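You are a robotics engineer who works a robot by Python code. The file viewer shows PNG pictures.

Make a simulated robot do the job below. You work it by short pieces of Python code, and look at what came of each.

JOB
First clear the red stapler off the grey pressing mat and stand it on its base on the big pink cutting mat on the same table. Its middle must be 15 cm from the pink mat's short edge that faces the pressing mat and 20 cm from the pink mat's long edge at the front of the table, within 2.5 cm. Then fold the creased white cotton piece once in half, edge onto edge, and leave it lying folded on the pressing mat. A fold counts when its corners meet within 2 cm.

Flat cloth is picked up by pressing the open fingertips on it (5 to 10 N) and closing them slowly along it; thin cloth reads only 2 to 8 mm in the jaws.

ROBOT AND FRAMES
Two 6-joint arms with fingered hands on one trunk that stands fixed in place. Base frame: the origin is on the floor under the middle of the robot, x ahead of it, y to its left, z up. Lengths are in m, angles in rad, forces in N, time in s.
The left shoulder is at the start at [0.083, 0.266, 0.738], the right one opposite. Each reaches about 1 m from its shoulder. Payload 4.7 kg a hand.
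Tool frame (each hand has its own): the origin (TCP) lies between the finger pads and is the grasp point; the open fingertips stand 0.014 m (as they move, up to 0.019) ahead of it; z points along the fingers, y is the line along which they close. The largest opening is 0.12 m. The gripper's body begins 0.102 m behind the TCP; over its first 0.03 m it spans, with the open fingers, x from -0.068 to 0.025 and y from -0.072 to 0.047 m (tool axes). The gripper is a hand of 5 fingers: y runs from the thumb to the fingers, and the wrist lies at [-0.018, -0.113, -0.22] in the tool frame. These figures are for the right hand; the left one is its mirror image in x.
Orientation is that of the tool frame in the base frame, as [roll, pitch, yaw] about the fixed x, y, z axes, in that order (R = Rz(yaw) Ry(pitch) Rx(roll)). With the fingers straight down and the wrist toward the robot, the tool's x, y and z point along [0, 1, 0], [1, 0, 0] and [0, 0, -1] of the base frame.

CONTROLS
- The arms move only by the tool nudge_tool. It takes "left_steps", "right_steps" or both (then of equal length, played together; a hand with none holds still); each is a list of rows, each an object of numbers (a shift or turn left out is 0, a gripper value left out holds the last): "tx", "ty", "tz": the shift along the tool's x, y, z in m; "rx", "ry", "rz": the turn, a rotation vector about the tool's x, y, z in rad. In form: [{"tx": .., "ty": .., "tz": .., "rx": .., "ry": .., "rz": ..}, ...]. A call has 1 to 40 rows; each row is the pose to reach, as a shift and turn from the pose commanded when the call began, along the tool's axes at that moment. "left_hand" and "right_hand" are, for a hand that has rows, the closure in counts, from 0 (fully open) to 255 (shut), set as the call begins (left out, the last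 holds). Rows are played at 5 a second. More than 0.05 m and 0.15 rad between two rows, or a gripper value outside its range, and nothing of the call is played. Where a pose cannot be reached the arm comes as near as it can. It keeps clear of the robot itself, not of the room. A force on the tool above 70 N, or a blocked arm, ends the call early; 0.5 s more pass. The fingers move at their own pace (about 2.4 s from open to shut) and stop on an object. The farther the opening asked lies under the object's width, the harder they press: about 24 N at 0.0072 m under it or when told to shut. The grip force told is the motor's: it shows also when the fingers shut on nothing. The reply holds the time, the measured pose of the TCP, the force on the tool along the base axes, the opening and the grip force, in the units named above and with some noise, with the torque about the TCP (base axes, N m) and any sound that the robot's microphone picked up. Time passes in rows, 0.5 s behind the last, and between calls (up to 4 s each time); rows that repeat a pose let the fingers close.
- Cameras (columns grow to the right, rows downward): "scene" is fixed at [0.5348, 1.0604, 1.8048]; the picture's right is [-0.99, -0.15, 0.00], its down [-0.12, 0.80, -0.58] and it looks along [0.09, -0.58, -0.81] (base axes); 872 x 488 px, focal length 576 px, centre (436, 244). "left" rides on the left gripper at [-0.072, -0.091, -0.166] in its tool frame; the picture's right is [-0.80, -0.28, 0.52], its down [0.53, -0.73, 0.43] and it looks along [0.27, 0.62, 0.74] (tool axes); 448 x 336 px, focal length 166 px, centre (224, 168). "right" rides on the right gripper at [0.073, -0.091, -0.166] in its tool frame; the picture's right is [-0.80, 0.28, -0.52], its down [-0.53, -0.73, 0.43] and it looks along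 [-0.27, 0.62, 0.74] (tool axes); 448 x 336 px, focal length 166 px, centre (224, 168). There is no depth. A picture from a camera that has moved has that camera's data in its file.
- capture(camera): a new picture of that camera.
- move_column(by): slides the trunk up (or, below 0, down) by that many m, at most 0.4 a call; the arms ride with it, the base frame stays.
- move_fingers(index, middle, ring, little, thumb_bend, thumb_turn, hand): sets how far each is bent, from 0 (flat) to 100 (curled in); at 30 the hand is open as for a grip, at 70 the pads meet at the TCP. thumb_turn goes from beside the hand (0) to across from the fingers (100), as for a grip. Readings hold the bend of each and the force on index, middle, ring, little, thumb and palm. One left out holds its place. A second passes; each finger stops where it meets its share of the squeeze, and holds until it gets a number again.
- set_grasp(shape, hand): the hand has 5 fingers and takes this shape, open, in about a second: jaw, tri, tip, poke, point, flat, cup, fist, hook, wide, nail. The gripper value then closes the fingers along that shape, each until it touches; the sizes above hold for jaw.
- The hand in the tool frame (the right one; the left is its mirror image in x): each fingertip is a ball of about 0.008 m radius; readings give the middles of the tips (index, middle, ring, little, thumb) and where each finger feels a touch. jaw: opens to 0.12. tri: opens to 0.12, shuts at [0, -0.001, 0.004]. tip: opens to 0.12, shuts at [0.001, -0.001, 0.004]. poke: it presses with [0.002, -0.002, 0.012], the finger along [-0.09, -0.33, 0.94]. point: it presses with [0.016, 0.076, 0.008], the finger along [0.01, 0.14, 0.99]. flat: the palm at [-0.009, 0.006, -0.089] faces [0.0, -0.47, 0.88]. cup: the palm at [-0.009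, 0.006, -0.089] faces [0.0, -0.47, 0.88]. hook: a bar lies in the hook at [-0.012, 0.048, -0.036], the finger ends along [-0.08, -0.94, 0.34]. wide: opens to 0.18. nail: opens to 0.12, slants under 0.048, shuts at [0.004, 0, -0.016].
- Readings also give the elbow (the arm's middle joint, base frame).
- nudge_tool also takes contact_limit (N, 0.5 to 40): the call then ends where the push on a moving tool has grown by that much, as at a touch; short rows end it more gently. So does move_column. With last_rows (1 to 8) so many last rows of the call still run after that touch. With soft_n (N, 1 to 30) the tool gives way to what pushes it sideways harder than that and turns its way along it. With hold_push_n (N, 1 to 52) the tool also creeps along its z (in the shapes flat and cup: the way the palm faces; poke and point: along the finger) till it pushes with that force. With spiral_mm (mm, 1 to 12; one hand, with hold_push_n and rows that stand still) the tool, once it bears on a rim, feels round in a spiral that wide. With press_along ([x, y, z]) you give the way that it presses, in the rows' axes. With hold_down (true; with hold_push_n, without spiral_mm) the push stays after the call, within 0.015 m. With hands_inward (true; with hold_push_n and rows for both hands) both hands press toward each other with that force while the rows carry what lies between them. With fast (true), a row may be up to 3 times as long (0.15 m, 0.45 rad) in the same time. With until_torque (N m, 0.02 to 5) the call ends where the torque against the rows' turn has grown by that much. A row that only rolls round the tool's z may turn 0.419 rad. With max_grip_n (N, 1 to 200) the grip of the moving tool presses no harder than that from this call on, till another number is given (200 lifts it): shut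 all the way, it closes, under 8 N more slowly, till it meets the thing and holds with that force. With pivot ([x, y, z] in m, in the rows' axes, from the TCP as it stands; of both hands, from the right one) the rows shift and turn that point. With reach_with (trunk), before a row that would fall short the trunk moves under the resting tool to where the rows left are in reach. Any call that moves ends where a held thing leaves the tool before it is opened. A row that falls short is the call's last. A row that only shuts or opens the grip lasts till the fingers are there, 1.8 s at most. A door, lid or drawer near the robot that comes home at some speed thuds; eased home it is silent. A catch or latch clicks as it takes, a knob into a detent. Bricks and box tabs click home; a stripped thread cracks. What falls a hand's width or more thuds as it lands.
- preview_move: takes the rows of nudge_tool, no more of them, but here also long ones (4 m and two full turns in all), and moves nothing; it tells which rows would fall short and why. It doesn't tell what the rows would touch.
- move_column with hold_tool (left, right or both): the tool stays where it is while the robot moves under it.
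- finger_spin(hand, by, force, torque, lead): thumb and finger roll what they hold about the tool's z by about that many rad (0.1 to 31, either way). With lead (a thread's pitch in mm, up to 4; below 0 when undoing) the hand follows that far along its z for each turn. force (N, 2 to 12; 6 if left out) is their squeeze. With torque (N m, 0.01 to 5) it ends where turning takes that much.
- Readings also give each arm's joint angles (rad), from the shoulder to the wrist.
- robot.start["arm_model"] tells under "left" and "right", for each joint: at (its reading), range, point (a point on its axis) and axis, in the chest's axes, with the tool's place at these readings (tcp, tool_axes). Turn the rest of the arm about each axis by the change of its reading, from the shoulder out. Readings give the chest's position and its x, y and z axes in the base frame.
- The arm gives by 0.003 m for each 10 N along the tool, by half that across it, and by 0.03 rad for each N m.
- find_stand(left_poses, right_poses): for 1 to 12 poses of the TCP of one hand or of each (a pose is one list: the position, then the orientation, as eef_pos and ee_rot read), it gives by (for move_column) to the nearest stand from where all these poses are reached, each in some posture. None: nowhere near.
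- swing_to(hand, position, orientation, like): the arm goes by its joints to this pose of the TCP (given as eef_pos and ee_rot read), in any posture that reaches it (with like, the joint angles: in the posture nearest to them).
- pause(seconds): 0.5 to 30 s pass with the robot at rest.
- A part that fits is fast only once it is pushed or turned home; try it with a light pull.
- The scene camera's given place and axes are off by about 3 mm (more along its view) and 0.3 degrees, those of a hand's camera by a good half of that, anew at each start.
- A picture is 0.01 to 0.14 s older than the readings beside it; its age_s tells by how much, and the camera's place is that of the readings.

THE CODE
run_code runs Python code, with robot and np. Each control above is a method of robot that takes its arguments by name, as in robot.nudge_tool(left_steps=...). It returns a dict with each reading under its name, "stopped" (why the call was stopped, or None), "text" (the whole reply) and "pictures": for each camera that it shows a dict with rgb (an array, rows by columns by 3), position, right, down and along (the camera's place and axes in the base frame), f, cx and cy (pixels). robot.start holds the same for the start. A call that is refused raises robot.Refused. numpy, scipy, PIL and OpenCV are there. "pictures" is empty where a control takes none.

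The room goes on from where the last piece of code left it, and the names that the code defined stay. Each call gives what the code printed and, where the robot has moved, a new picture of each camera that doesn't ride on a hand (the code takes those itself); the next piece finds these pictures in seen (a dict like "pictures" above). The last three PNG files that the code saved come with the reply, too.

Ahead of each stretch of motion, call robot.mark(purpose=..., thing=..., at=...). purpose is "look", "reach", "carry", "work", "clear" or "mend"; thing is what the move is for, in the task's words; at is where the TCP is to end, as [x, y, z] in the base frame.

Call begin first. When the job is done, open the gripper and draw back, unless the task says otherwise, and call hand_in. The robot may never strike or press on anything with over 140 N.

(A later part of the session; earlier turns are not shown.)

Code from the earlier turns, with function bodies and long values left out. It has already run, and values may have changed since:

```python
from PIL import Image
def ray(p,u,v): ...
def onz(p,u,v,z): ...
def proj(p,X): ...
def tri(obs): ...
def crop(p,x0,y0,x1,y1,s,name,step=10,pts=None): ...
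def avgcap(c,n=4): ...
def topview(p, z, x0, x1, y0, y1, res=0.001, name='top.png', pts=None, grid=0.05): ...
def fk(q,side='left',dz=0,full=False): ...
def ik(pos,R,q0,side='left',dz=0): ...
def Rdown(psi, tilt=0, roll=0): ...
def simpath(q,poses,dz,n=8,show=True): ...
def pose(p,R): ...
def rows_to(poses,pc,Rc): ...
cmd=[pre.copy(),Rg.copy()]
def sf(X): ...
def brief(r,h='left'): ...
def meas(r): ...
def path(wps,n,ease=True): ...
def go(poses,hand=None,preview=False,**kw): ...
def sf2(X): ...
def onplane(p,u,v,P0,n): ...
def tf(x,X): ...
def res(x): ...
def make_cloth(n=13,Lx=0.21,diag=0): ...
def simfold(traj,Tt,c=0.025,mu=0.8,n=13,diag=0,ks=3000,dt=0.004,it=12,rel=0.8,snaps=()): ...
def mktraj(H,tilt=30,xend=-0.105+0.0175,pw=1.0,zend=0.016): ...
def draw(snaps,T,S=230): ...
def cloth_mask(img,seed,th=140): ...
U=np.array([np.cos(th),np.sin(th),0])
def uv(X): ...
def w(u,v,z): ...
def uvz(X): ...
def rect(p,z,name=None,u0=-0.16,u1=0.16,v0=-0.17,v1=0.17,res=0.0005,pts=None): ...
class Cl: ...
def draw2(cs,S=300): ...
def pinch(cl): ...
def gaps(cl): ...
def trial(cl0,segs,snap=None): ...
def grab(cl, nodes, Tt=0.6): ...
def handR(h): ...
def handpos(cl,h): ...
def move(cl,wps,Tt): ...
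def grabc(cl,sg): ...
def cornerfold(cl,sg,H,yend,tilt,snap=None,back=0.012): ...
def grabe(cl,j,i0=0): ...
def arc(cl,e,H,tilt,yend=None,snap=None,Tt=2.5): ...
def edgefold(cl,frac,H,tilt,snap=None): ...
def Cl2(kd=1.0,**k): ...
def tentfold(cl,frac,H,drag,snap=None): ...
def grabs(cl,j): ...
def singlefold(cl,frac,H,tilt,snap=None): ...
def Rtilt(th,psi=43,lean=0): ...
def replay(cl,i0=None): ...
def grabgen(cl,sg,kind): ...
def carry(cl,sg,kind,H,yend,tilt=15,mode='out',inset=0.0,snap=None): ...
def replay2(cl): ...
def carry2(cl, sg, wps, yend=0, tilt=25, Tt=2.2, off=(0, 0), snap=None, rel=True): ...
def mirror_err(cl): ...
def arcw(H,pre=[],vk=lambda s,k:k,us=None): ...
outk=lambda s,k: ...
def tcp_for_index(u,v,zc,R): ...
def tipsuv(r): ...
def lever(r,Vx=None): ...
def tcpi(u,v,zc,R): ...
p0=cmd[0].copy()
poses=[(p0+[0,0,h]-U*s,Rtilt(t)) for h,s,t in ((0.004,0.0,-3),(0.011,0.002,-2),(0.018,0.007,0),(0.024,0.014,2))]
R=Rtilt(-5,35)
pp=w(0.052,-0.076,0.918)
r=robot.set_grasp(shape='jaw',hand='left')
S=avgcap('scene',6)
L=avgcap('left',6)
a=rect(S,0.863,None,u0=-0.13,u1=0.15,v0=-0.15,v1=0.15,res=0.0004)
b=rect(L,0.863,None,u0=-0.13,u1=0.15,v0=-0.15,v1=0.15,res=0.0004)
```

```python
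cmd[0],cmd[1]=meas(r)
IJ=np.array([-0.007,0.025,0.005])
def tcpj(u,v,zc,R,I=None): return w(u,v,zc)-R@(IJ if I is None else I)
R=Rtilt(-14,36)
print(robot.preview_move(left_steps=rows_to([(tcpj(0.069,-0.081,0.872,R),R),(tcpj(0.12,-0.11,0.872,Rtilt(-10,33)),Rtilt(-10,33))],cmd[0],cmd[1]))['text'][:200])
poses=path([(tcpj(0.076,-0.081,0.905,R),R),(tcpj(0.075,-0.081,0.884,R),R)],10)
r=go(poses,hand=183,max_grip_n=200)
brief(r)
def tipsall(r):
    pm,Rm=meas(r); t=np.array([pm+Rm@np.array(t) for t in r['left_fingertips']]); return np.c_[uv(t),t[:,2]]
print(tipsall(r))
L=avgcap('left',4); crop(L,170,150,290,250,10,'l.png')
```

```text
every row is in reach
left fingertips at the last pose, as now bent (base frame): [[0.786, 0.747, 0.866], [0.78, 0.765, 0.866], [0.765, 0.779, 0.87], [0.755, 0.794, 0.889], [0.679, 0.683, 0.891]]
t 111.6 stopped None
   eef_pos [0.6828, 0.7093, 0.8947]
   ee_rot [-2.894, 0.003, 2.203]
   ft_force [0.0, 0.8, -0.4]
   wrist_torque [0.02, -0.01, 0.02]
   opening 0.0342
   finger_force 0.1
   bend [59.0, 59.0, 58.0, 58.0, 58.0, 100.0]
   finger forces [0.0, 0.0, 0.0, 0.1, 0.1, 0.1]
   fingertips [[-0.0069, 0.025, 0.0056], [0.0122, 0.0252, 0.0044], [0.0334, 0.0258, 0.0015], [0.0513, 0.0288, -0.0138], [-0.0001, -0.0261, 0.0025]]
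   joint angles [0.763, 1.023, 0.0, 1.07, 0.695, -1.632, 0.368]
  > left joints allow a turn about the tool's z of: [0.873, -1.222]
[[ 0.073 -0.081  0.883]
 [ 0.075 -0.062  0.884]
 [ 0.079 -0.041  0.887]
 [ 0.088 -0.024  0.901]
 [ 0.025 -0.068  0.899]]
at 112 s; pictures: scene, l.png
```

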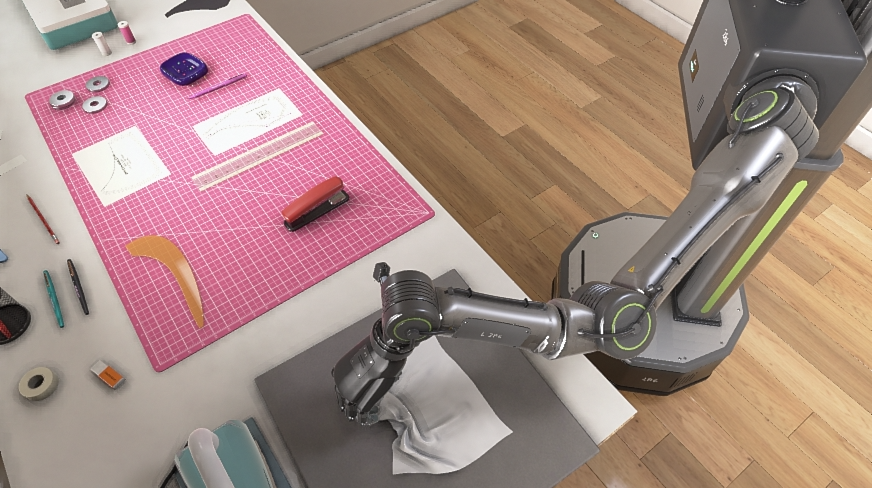

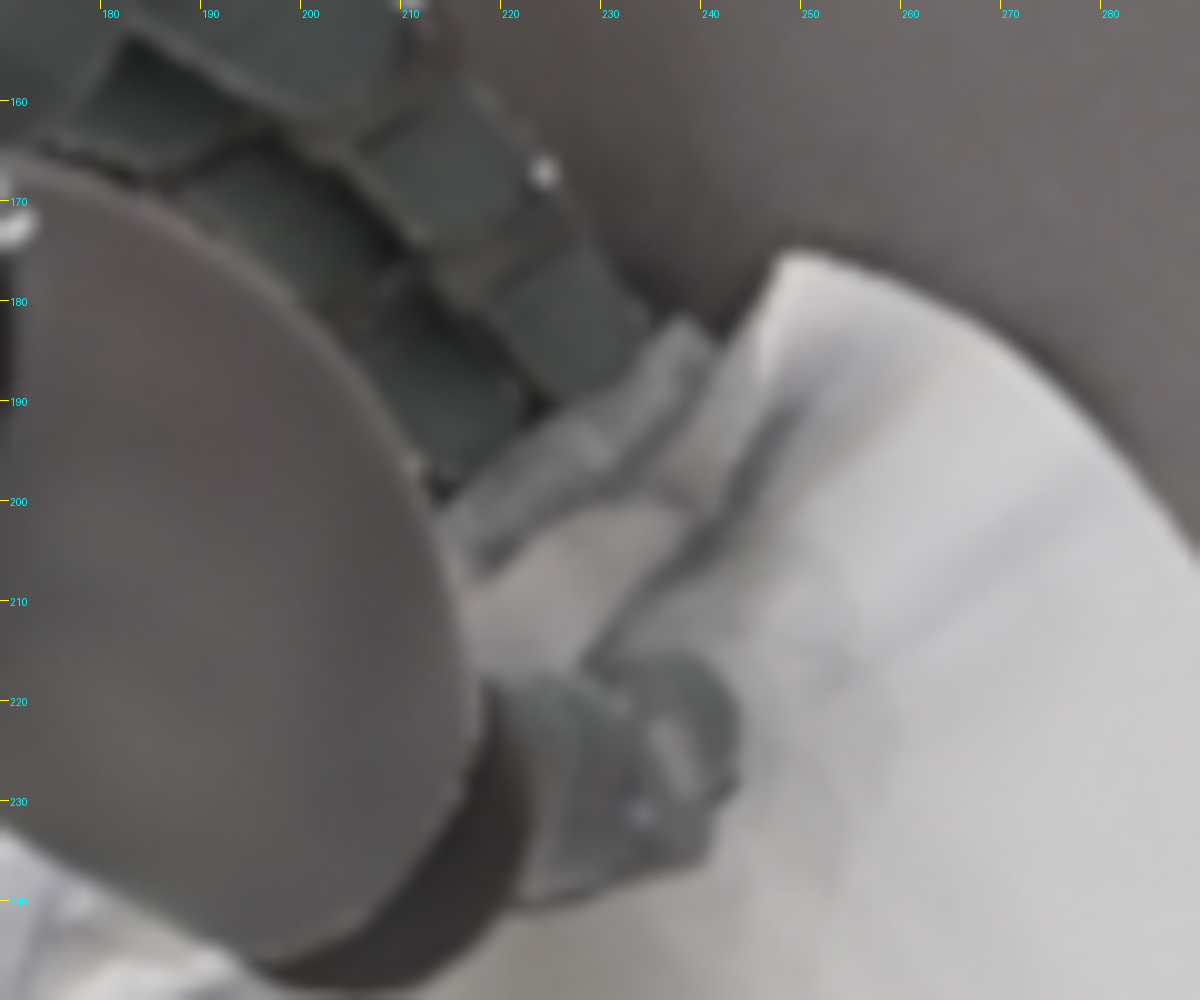

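```python
La=avgcap('left',8); Sa=avgcap('scene',6)
crop(La,205,170,260,220,20,'l.png',step=5,pts=[proj(La,(meas(r)[0]+meas(r)[1]@np.array(t))[None])[0] for t in r['left_fingertips']])
print(uvz(onz(La,238.5,181.3,0.863)))
for z in (0.863,0.868,0.873,0.878): print(z,uvz(onz(La,238.5,181.3,z)))
a=rect(La,0.863,'r.png',u0=0.0,u1=0.12,v0=-0.14,v1=-0.02,res=0.00015)
crop(Sa,350,380,420,440,16,'s.png',step=5)
```

```text
[ 0.076 -0.091  0.863]
0.863 [ 0.076 -0.091  0.863]
0.868 [ 0.074 -0.092  0.868]
0.873 [ 0.073 -0.093  0.873]
0.878 [ 0.071 -0.094  0.878]
at 112 s; pictures: l.png, r.png, s.png
```

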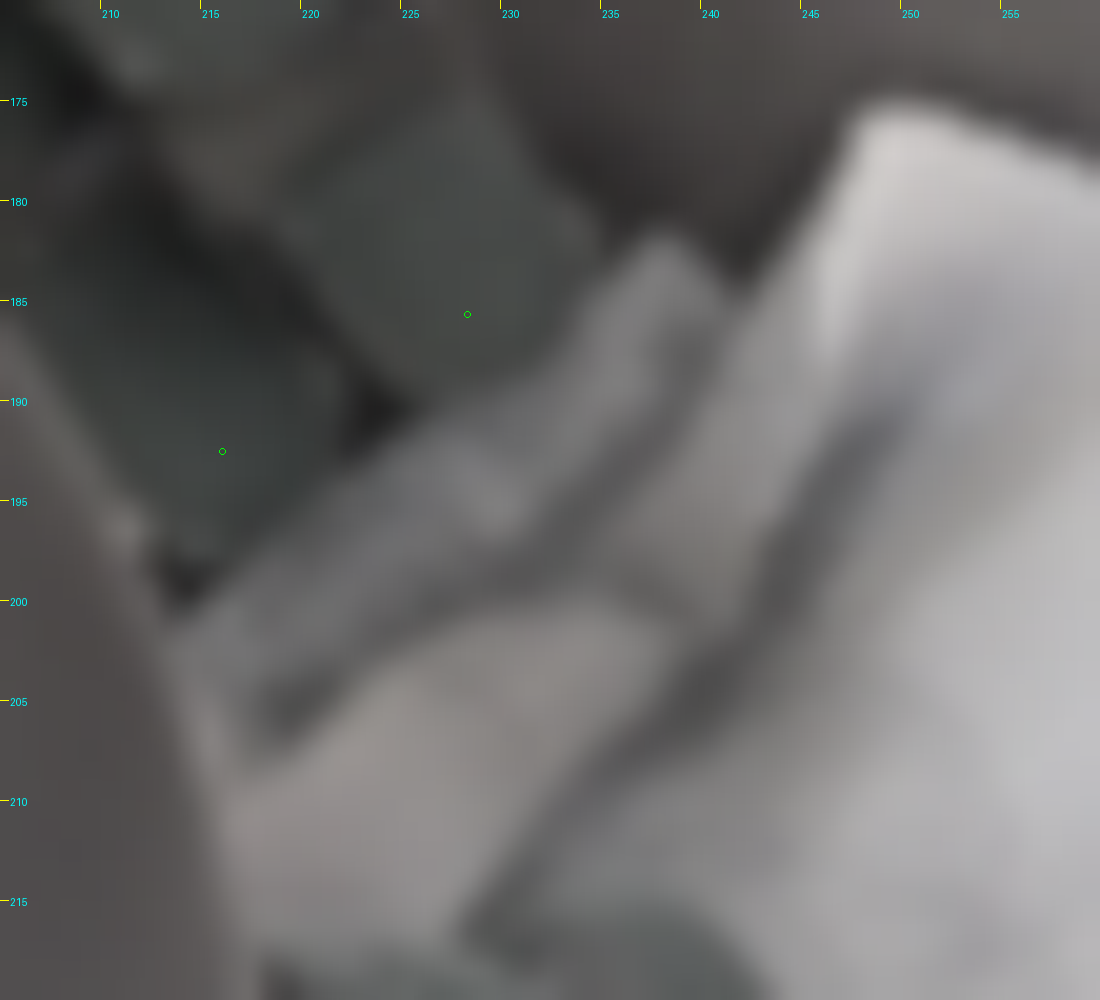

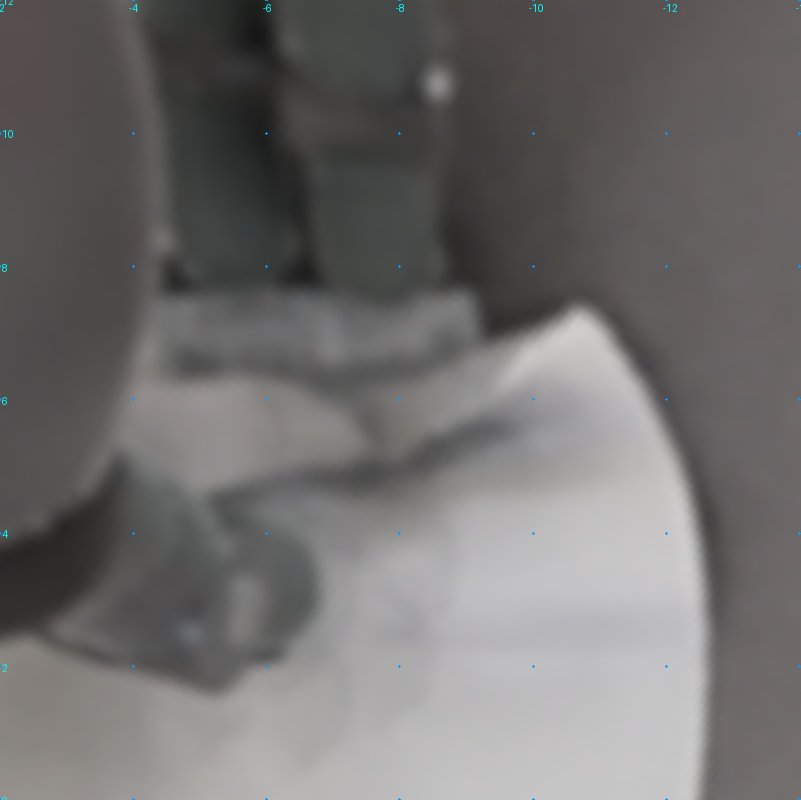

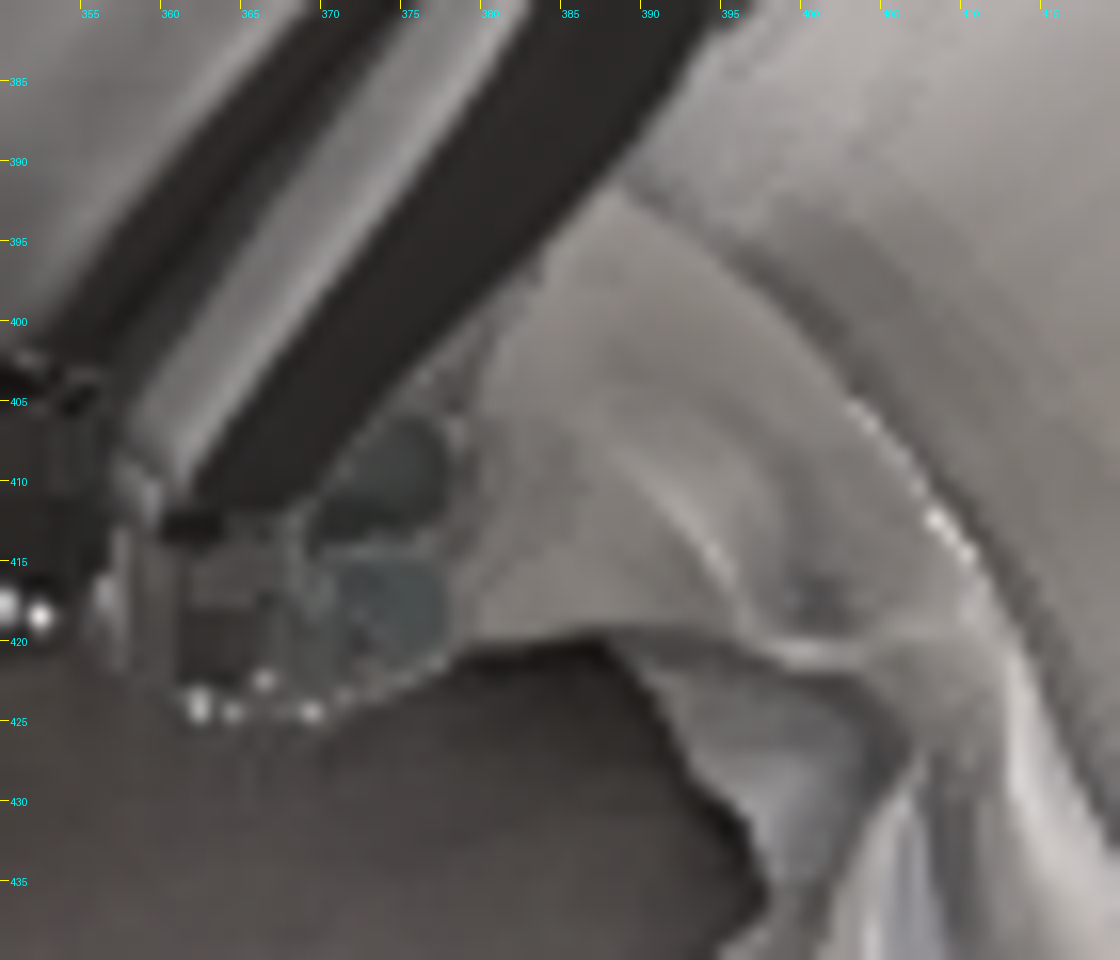

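```python
IJ=np.array(r['left_fingertips'][0])
R=Rtilt(-14,36)
p0=cmd[0].copy(); t=tipsall(r)[0]
d=(0.0685-t[0])*U
n=8
poses=[(p0+d*min(1,(i+1)/5)+np.array([0,0,-0.016*(i+1)/n]),R) for i in range(n)]
r=go(poses,contact_limit=3)
brief(r); print(tipsall(r))
L=avgcap('left',4); crop(L,170,150,290,250,10,'l.png')
```

```text
t 114.0 stopped stopped in row 8 (left hand): the force on the tool changed by as much as was asked; the commanded pose now lies on the row's line, as far along as the tool got
   eef_pos [0.6807, 0.7076, 0.8828]
   ee_rot [-2.896, 0.003, 2.203]
   ft_force [1.9, 0.6, 0.6]
   wrist_torque [0.04, -0.04, 0.03]
   opening 0.0345
   finger_force 0.0
   bend [59.0, 59.0, 58.0, 58.0, 58.0, 100.0]
   finger forces [0.0, 0.1, 0.1, 0.0, 0.1, 0.0]
   fingertips [[-0.0069, 0.025, 0.0056], [0.0122, 0.0252, 0.0044], [0.0334, 0.0258, 0.0015], [0.0513, 0.0288, -0.0138], [-0.0001, -0.0261, 0.0025]]
   joint angles [0.733, 1.018, 0.0, 1.091, 0.698, -1.618, 0.386]
  > left joints allow a turn about the tool's z of: [0.873, -1.222]
  > stopped in row 8 (left hand): the force on the tool changed by as much as was asked; the commanded pose now lies on the row's line, as far along as the tool got
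[[ 0.07  -0.081  0.871]
 [ 0.073 -0.062  0.872]
 [ 0.076 -0.041  0.875]
 [ 0.085 -0.024  0.889]
 [ 0.022 -0.068  0.887]]
at 114 s; pictures: scene, l.png
```

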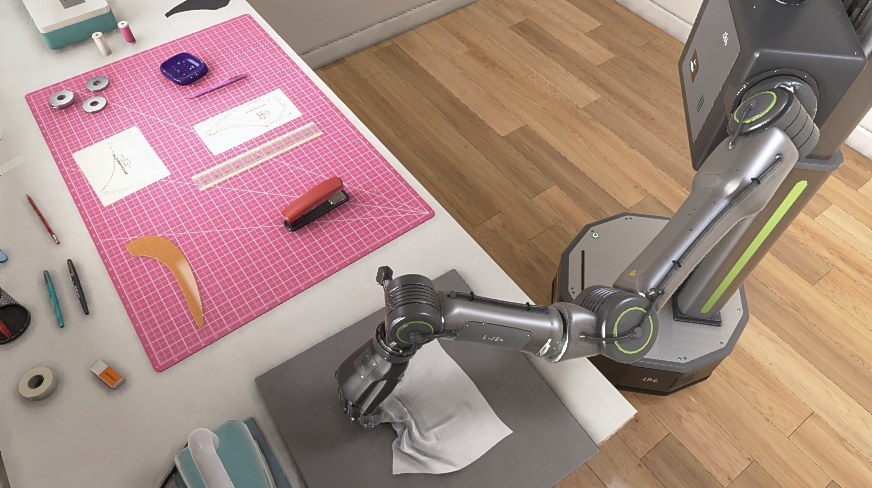

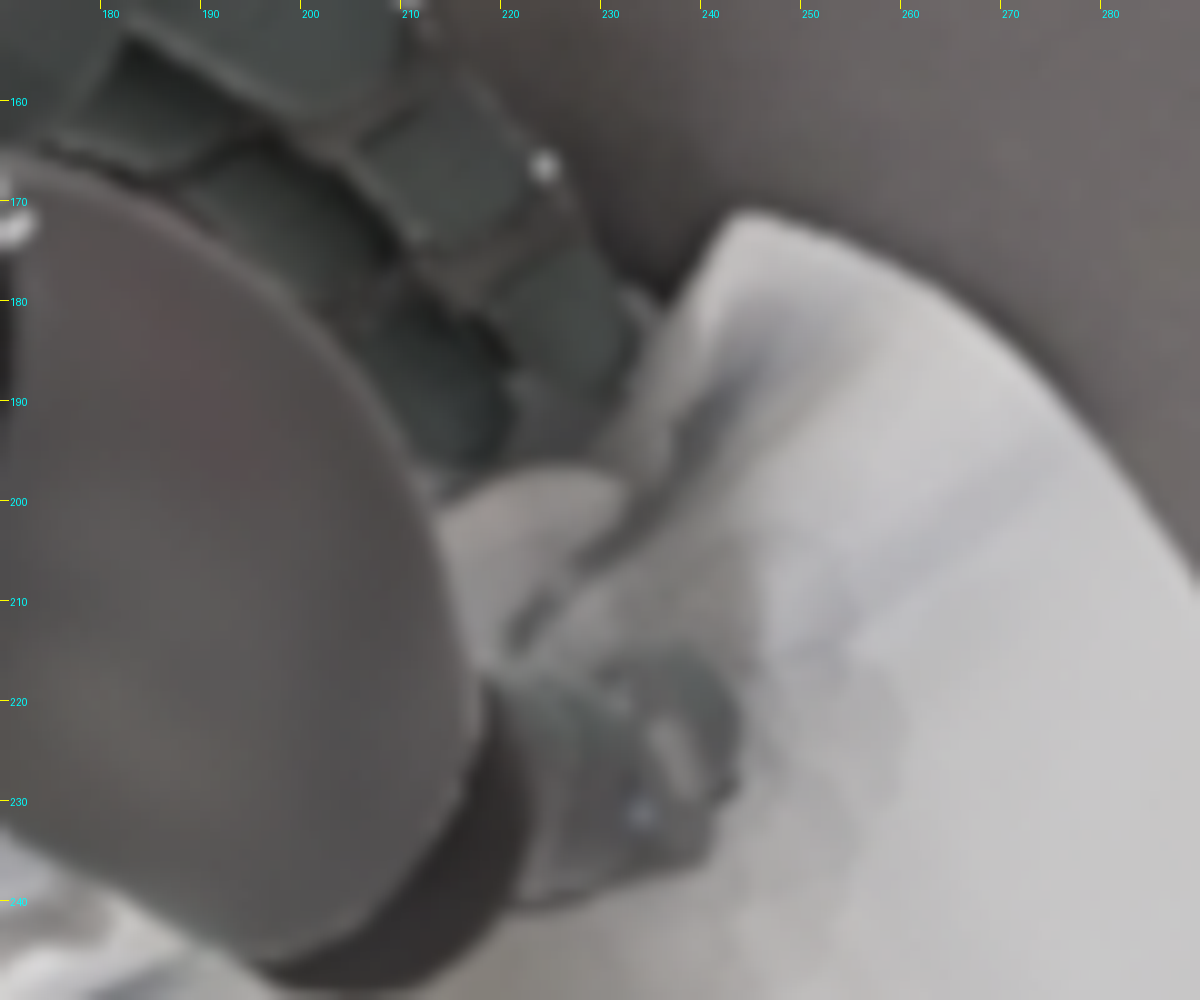

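```python
t=tipsall(r)[0]
Ra=Rtilt(-14,36); Rb=Rtilt(-10,35)
pend=tcpj(0.119,-0.107,t[2],Rb)
robot.mark(purpose='mend',thing='white cotton piece (draw the right corner flat)',at=[float(x) for x in pend])
poses=[(cmd[0].copy(),Ra)]*2+path([(tcpj(0.097,-0.097,t[2],Ra),Ra),(pend,Rb)],12)
r=go(poses,hold_push_n=4)
brief(r); print(tipsall(r))
L=avgcap('left',4); crop(L,150,130,310,270,8,'l.png')
S=avgcap('scene',4)
a=rect(S,0.863,None,u0=-0.13,u1=0.15,v0=-0.15,v1=0.15,res=0.0004)
b=rect(L,0.863,None,u0=-0.13,u1=0.15,v0=-0.15,v1=0.15,res=0.0004)
Image.fromarray(np.hstack([a,b])).save('r.png')
```

```text
t 117.5 stopped None
   eef_pos [0.7304, 0.7198, 0.8817]
   ee_rot [-2.969, 0.001, 2.183]
   ft_force [-1.9, -0.8, 7.2]
   wrist_torque [0.02, -0.12, -0.01]
   opening 0.0343
   finger_force 0.1
   bend [58.0, 58.0, 59.0, 58.0, 58.0, 100.0]
   finger forces [0.6, 0.0, 0.0, 0.0, 0.0, 0.0]
   fingertips [[-0.0075, 0.0267, 0.0054], [0.0126, 0.0268, 0.0055], [0.0334, 0.0258, 0.0015], [0.0513, 0.0288, -0.0138], [-0.0001, -0.0261, 0.0025]]
   joint angles [0.86, 0.951, 0.0, 0.873, 0.581, -1.47, 0.269]
  > left_touch: [[-0.0113, 0.0285, 0.0153], -, -, -, -]
  > left joints allow a turn about the tool's z of: [0.698, -0.873]
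[[ 0.117 -0.107  0.872]
 [ 0.12  -0.087  0.872]
 [ 0.122 -0.067  0.876]
 [ 0.13  -0.05   0.89 ]
 [ 0.067 -0.093  0.884]]
at 117 s; pictures: scene, l.png, r.png
```

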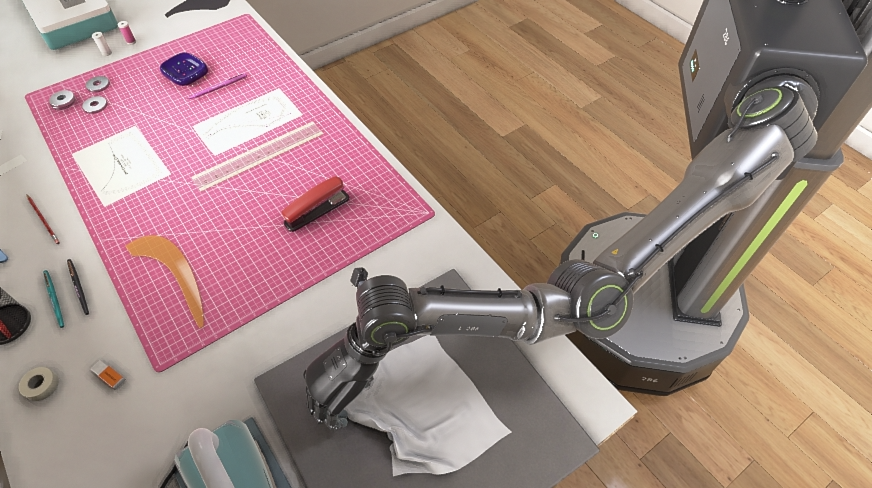

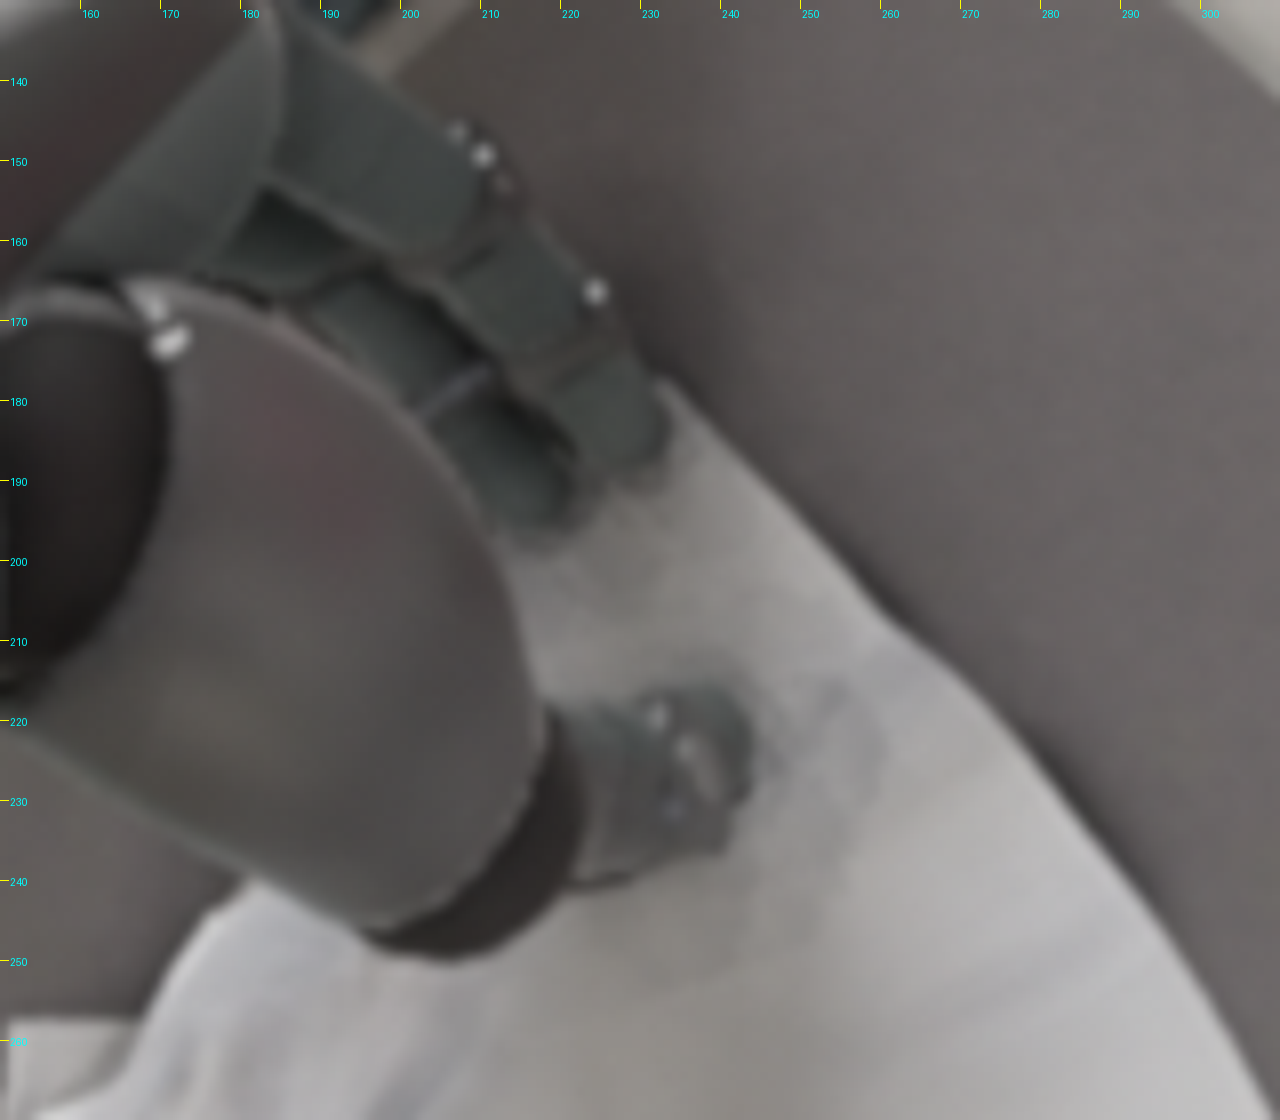

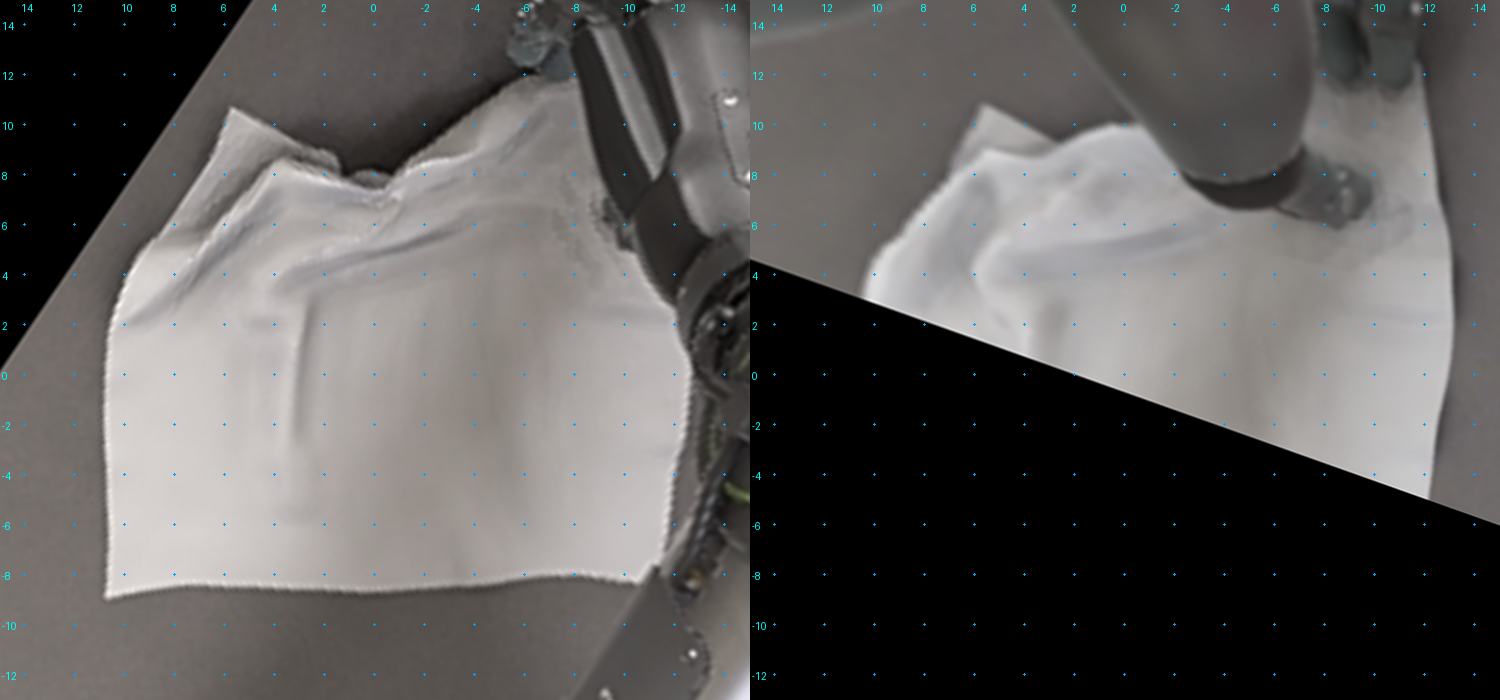

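```python
pm,Rm=meas(r); I3=np.array(r['left_fingertips'][0]); pi_=pm+Rm@I3
robot.mark(purpose='reach',thing='white cotton piece (far right corner)',at=[float(x) for x in pi_-Rtilt(2,35)@I3])
poses=[(pi_-Rtilt(t,35)@I3+U*0.001*(t+10)/12,Rtilt(t,35)) for t in (-8,-5,-2,0.5,2,2,2)]
r=go(poses,hold_push_n=7)
brief(r); print(tipsall(r),lever(r))
L=avgcap('left',4); crop(L,170,150,290,250,10,'l.png')
```

```text
t 119.4 stopped None
   eef_pos [0.7305, 0.7203, 0.8772]
   ee_rot [3.11, 0.002, 2.179]
   ft_force [-0.9, 0.3, 7.1]
   wrist_torque [-0.14, 0.17, 0.0]
   opening 0.0327
   finger_force 0.1
   bend [58.0, 59.0, 59.0, 58.0, 59.0, 100.0]
   finger forces [0.1, 0.0, 0.0, 0.0, 6.2, 0.0]
   fingertips [[-0.0076, 0.0264, 0.0047], [0.0128, 0.0247, 0.0044], [0.0334, 0.0258, 0.0015], [0.0513, 0.0288, -0.0138], [0.0002, -0.0261, 0.004]]
   joint angles [0.674, 0.981, 0.0, 1.161, 0.578, -1.349, 0.428]
  > left_touch: [-, -, -, -, [-0.004, -0.0299, 0.0149]]
  > left joints allow a turn about the tool's z of: [1.047, -1.396]
[[ 0.118 -0.107  0.873]
 [ 0.119 -0.087  0.874]
 [ 0.123 -0.067  0.876]
 [ 0.128 -0.049  0.892]
 [ 0.067 -0.092  0.872]] -0.030916848473021025
at 119 s; pictures: scene, l.png
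```

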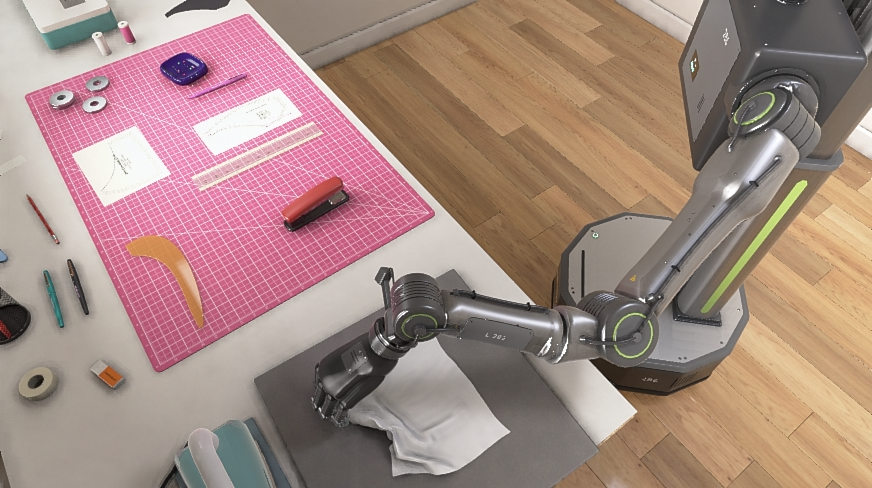

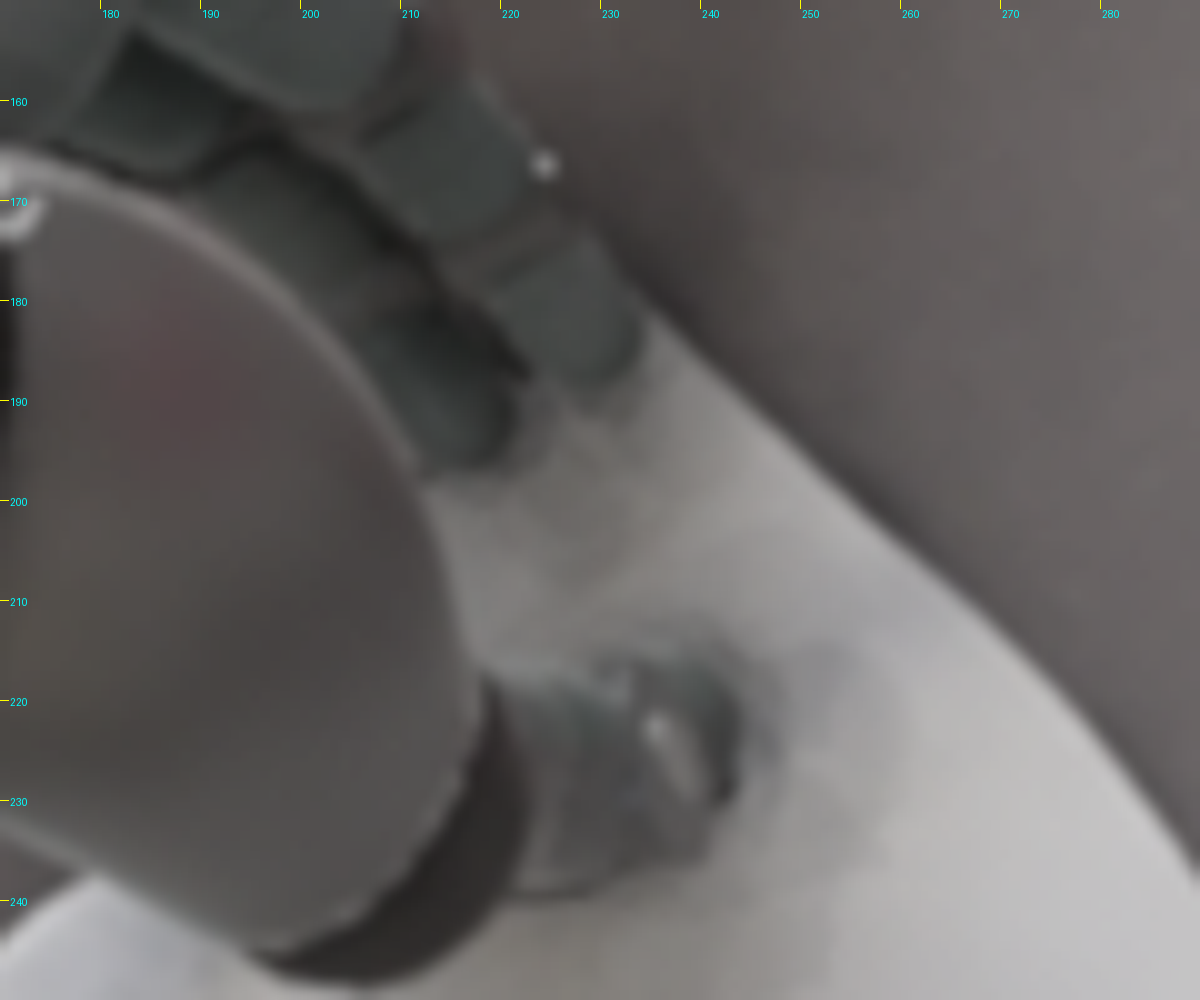

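```python
p0=cmd[0].copy()
poses=[(p0-np.array([0,0,0.0004]),Rtilt(t,35)) for t in (0.8,-0.2,-0.2,-0.2)]
r=go(poses,hold_push_n=8)
brief(r); print(tipsall(r),lever(r), r.get('left_mean force'))
```

```text
t 120.4 stopped None
   eef_pos [0.731, 0.7204, 0.8768]
   ee_rot [-3.141, 0.001, 2.179]
   ft_force [0.7, 0.8, 7.4]
   wrist_torque [-0.05, 0.03, -0.03]
   opening 0.0332
   finger_force 0.1
   bend [59.0, 59.0, 59.0, 58.0, 59.0, 100.0]
   finger forces [0.0, 0.0, 0.0, 0.0, 4.5, 0.0]
   fingertips [[-0.0076, 0.0272, 0.0052], [0.0128, 0.0247, 0.0044], [0.0334, 0.0258, 0.0015], [0.0513, 0.0288, -0.0138], [0.0002, -0.0261, 0.004]]
   joint angles [0.7, 0.976, 0.0, 1.122, 0.581, -1.37, 0.403]
  > left_touch: [-, -, -, -, [-0.0046, -0.0307, 0.0146]]
  > left joints allow a turn about the tool's z of: [1.047, -1.222]
[[ 0.119 -0.108  0.872]
 [ 0.12  -0.087  0.872]
 [ 0.124 -0.067  0.875]
 [ 0.129 -0.05   0.891]
 [ 0.068 -0.092  0.873]] -0.007191885811901464 [0.53, 1.44, 6.4]
at 120 s; pictures: scene
```

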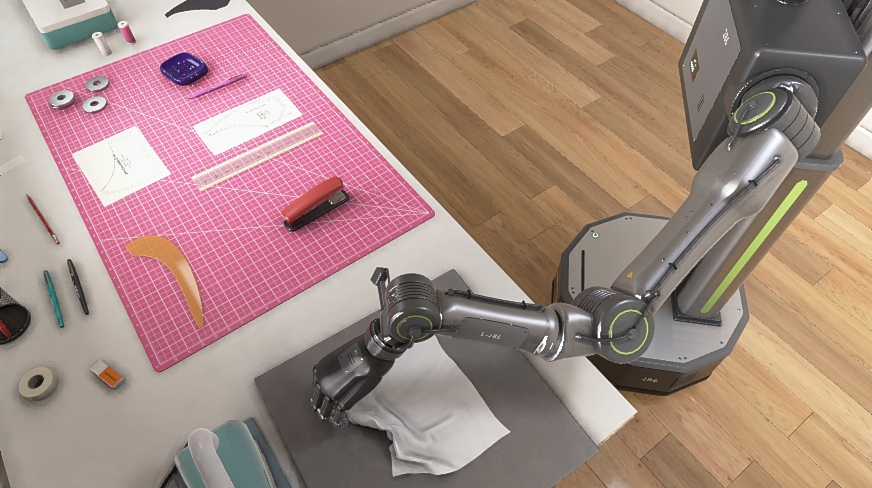

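```python
p0=cmd[0].copy(); yv=Rtilt(0,35)[:,1]
robot.mark(purpose='work',thing='white cotton piece (pinch the right corner)',at=[float(x) for x in p0-yv*0.004])
poses=[(p0-yv*0.004*s,Rtilt(-0.3-2.0*s,35)) for s in (0.5,0.85,1,1,1,1)]
r=go(poses,hand=255,hold_push_n=8,max_grip_n=200)
brief(r); print(tipsall(r),lever(r))
L=avgcap('left',4); crop(L,170,150,290,250,10,'l.png')
S=avgcap('scene',4); crop(S,290,330,470,488,6,'s.png')
```

```text
t 122.3 stopped None
   eef_pos [0.7286, 0.7193, 0.8765]
   ee_rot [-3.112, -0.005, 2.186]
   ft_force [1.0, 0.5, 4.8]
   wrist_torque [0.05, -0.16, 0.03]
   opening 0.0001
   finger_force 23.9
   bend [63.0, 71.0, 70.0, 70.0, 70.0, 100.0]
   finger forces [0.0, 0.0, 0.1, 0.0, 0.0, 0.0]
   fingertips [[-0.0073, 0.0191, 0.004], [0.0134, 0.0013, 0.0042], [0.033, 0.007, 0.0003], [0.0518, 0.0096, -0.0141], [-0.0026, 0.0059, -0.0006]]
   joint angles [0.716, 0.974, 0.0, 1.107, 0.581, -1.4, 0.396]
  > left joints allow a turn about the tool's z of: [0.873, -1.222]
[[ 0.109 -0.105  0.872]
 [ 0.094 -0.082  0.872]
 [ 0.102 -0.064  0.876]
 [ 0.108 -0.045  0.891]
 [ 0.097 -0.099  0.877]] 0.0332019160226037
at 123 s; pictures: scene, l.png, s.png
```

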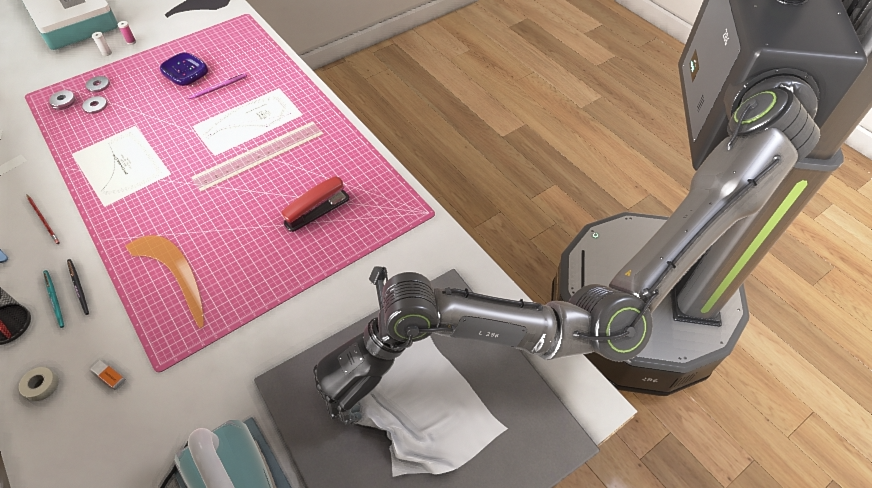

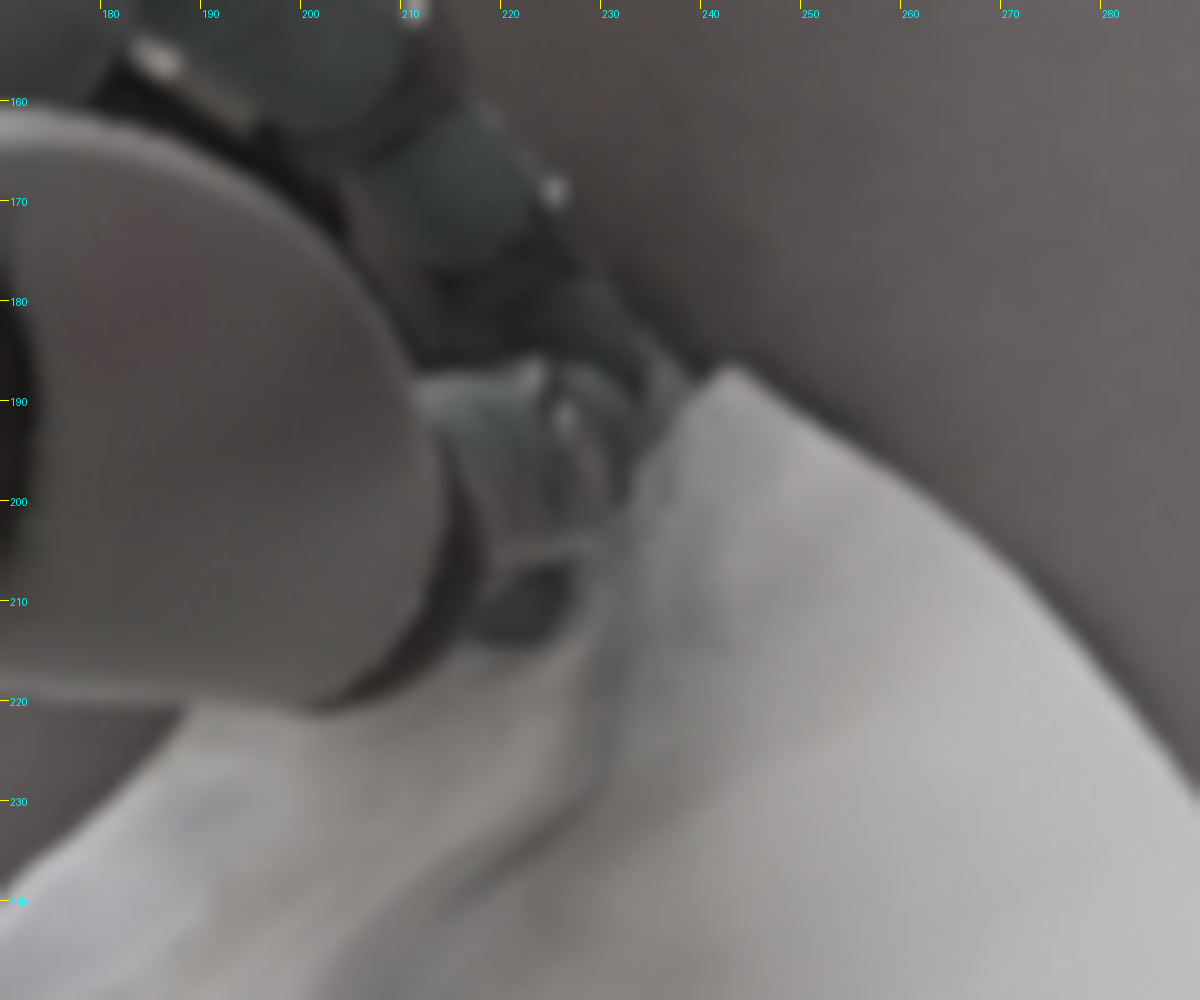

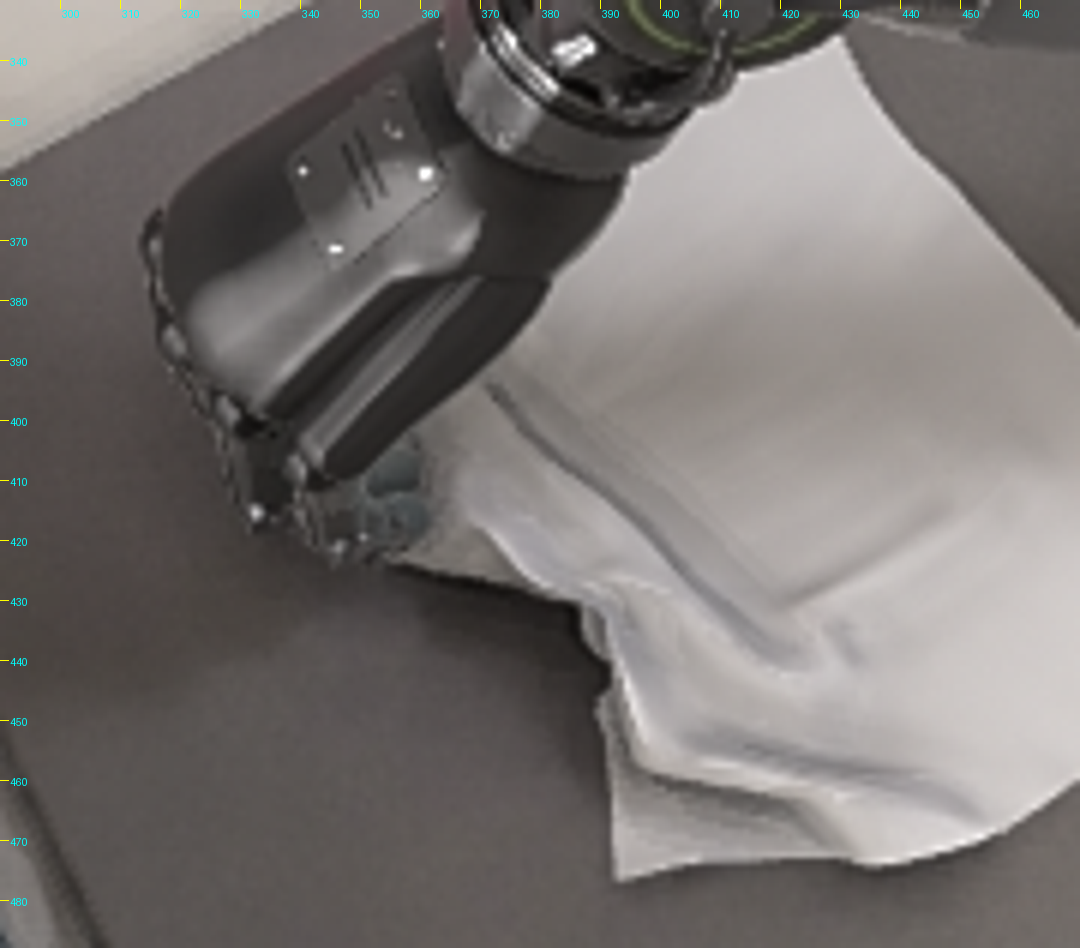

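```python
p0=cmd[0].copy()
robot.mark(purpose='work',thing='white cotton piece (fold the right corner over)',at=[float(x) for x in w(-0.07,-0.095,0.885)])
poses=[(p0+[0,0,h]-U*s,Rtilt(t,ps)) for h,s,t,ps in ((0.004,0.0,-2,35),(0.011,0.002,-1,35),(0.019,0.007,0,36),(0.027,0.015,2,37))]
r=go(poses)
brief(r); print(tipsall(r))
L=avgcap('left',4); crop(L,150,130,310,270,8,'l.png')
S=avgcap('scene',4); crop(S,300,300,540,488,5,'s.png')
```

```text
t 123.9 stopped None
   eef_pos [0.7186, 0.7096, 0.899]
   ee_rot [3.115, -0.006, 2.218]
   ft_force [0.2, -0.3, -0.7]
   wrist_torque [0.02, -0.02, 0.02]
   opening 0.0
   finger_force 23.9
   bend [63.0, 72.0, 70.0, 70.0, 70.0, 100.0]
   finger forces [0.0, 0.0, 0.1, 0.1, 0.0, 0.0]
   fingertips [[-0.0067, 0.0203, 0.004], [0.0115, -0.001, 0.0011], [0.033, 0.007, 0.0003], [0.0518, 0.0096, -0.0141], [-0.0023, 0.0101, -0.0013]]
   joint angles [0.66, 1.004, 0.0, 1.265, 0.569, -1.445, 0.51]
  > left joints allow a turn about the tool's z of: [1.222, -1.396]
[[ 0.097 -0.104  0.896]
 [ 0.077 -0.084  0.898]
 [ 0.087 -0.064  0.899]
 [ 0.092 -0.045  0.914]
 [ 0.087 -0.099  0.901]]
at 124 s; pictures: scene, l.png, s.png
```

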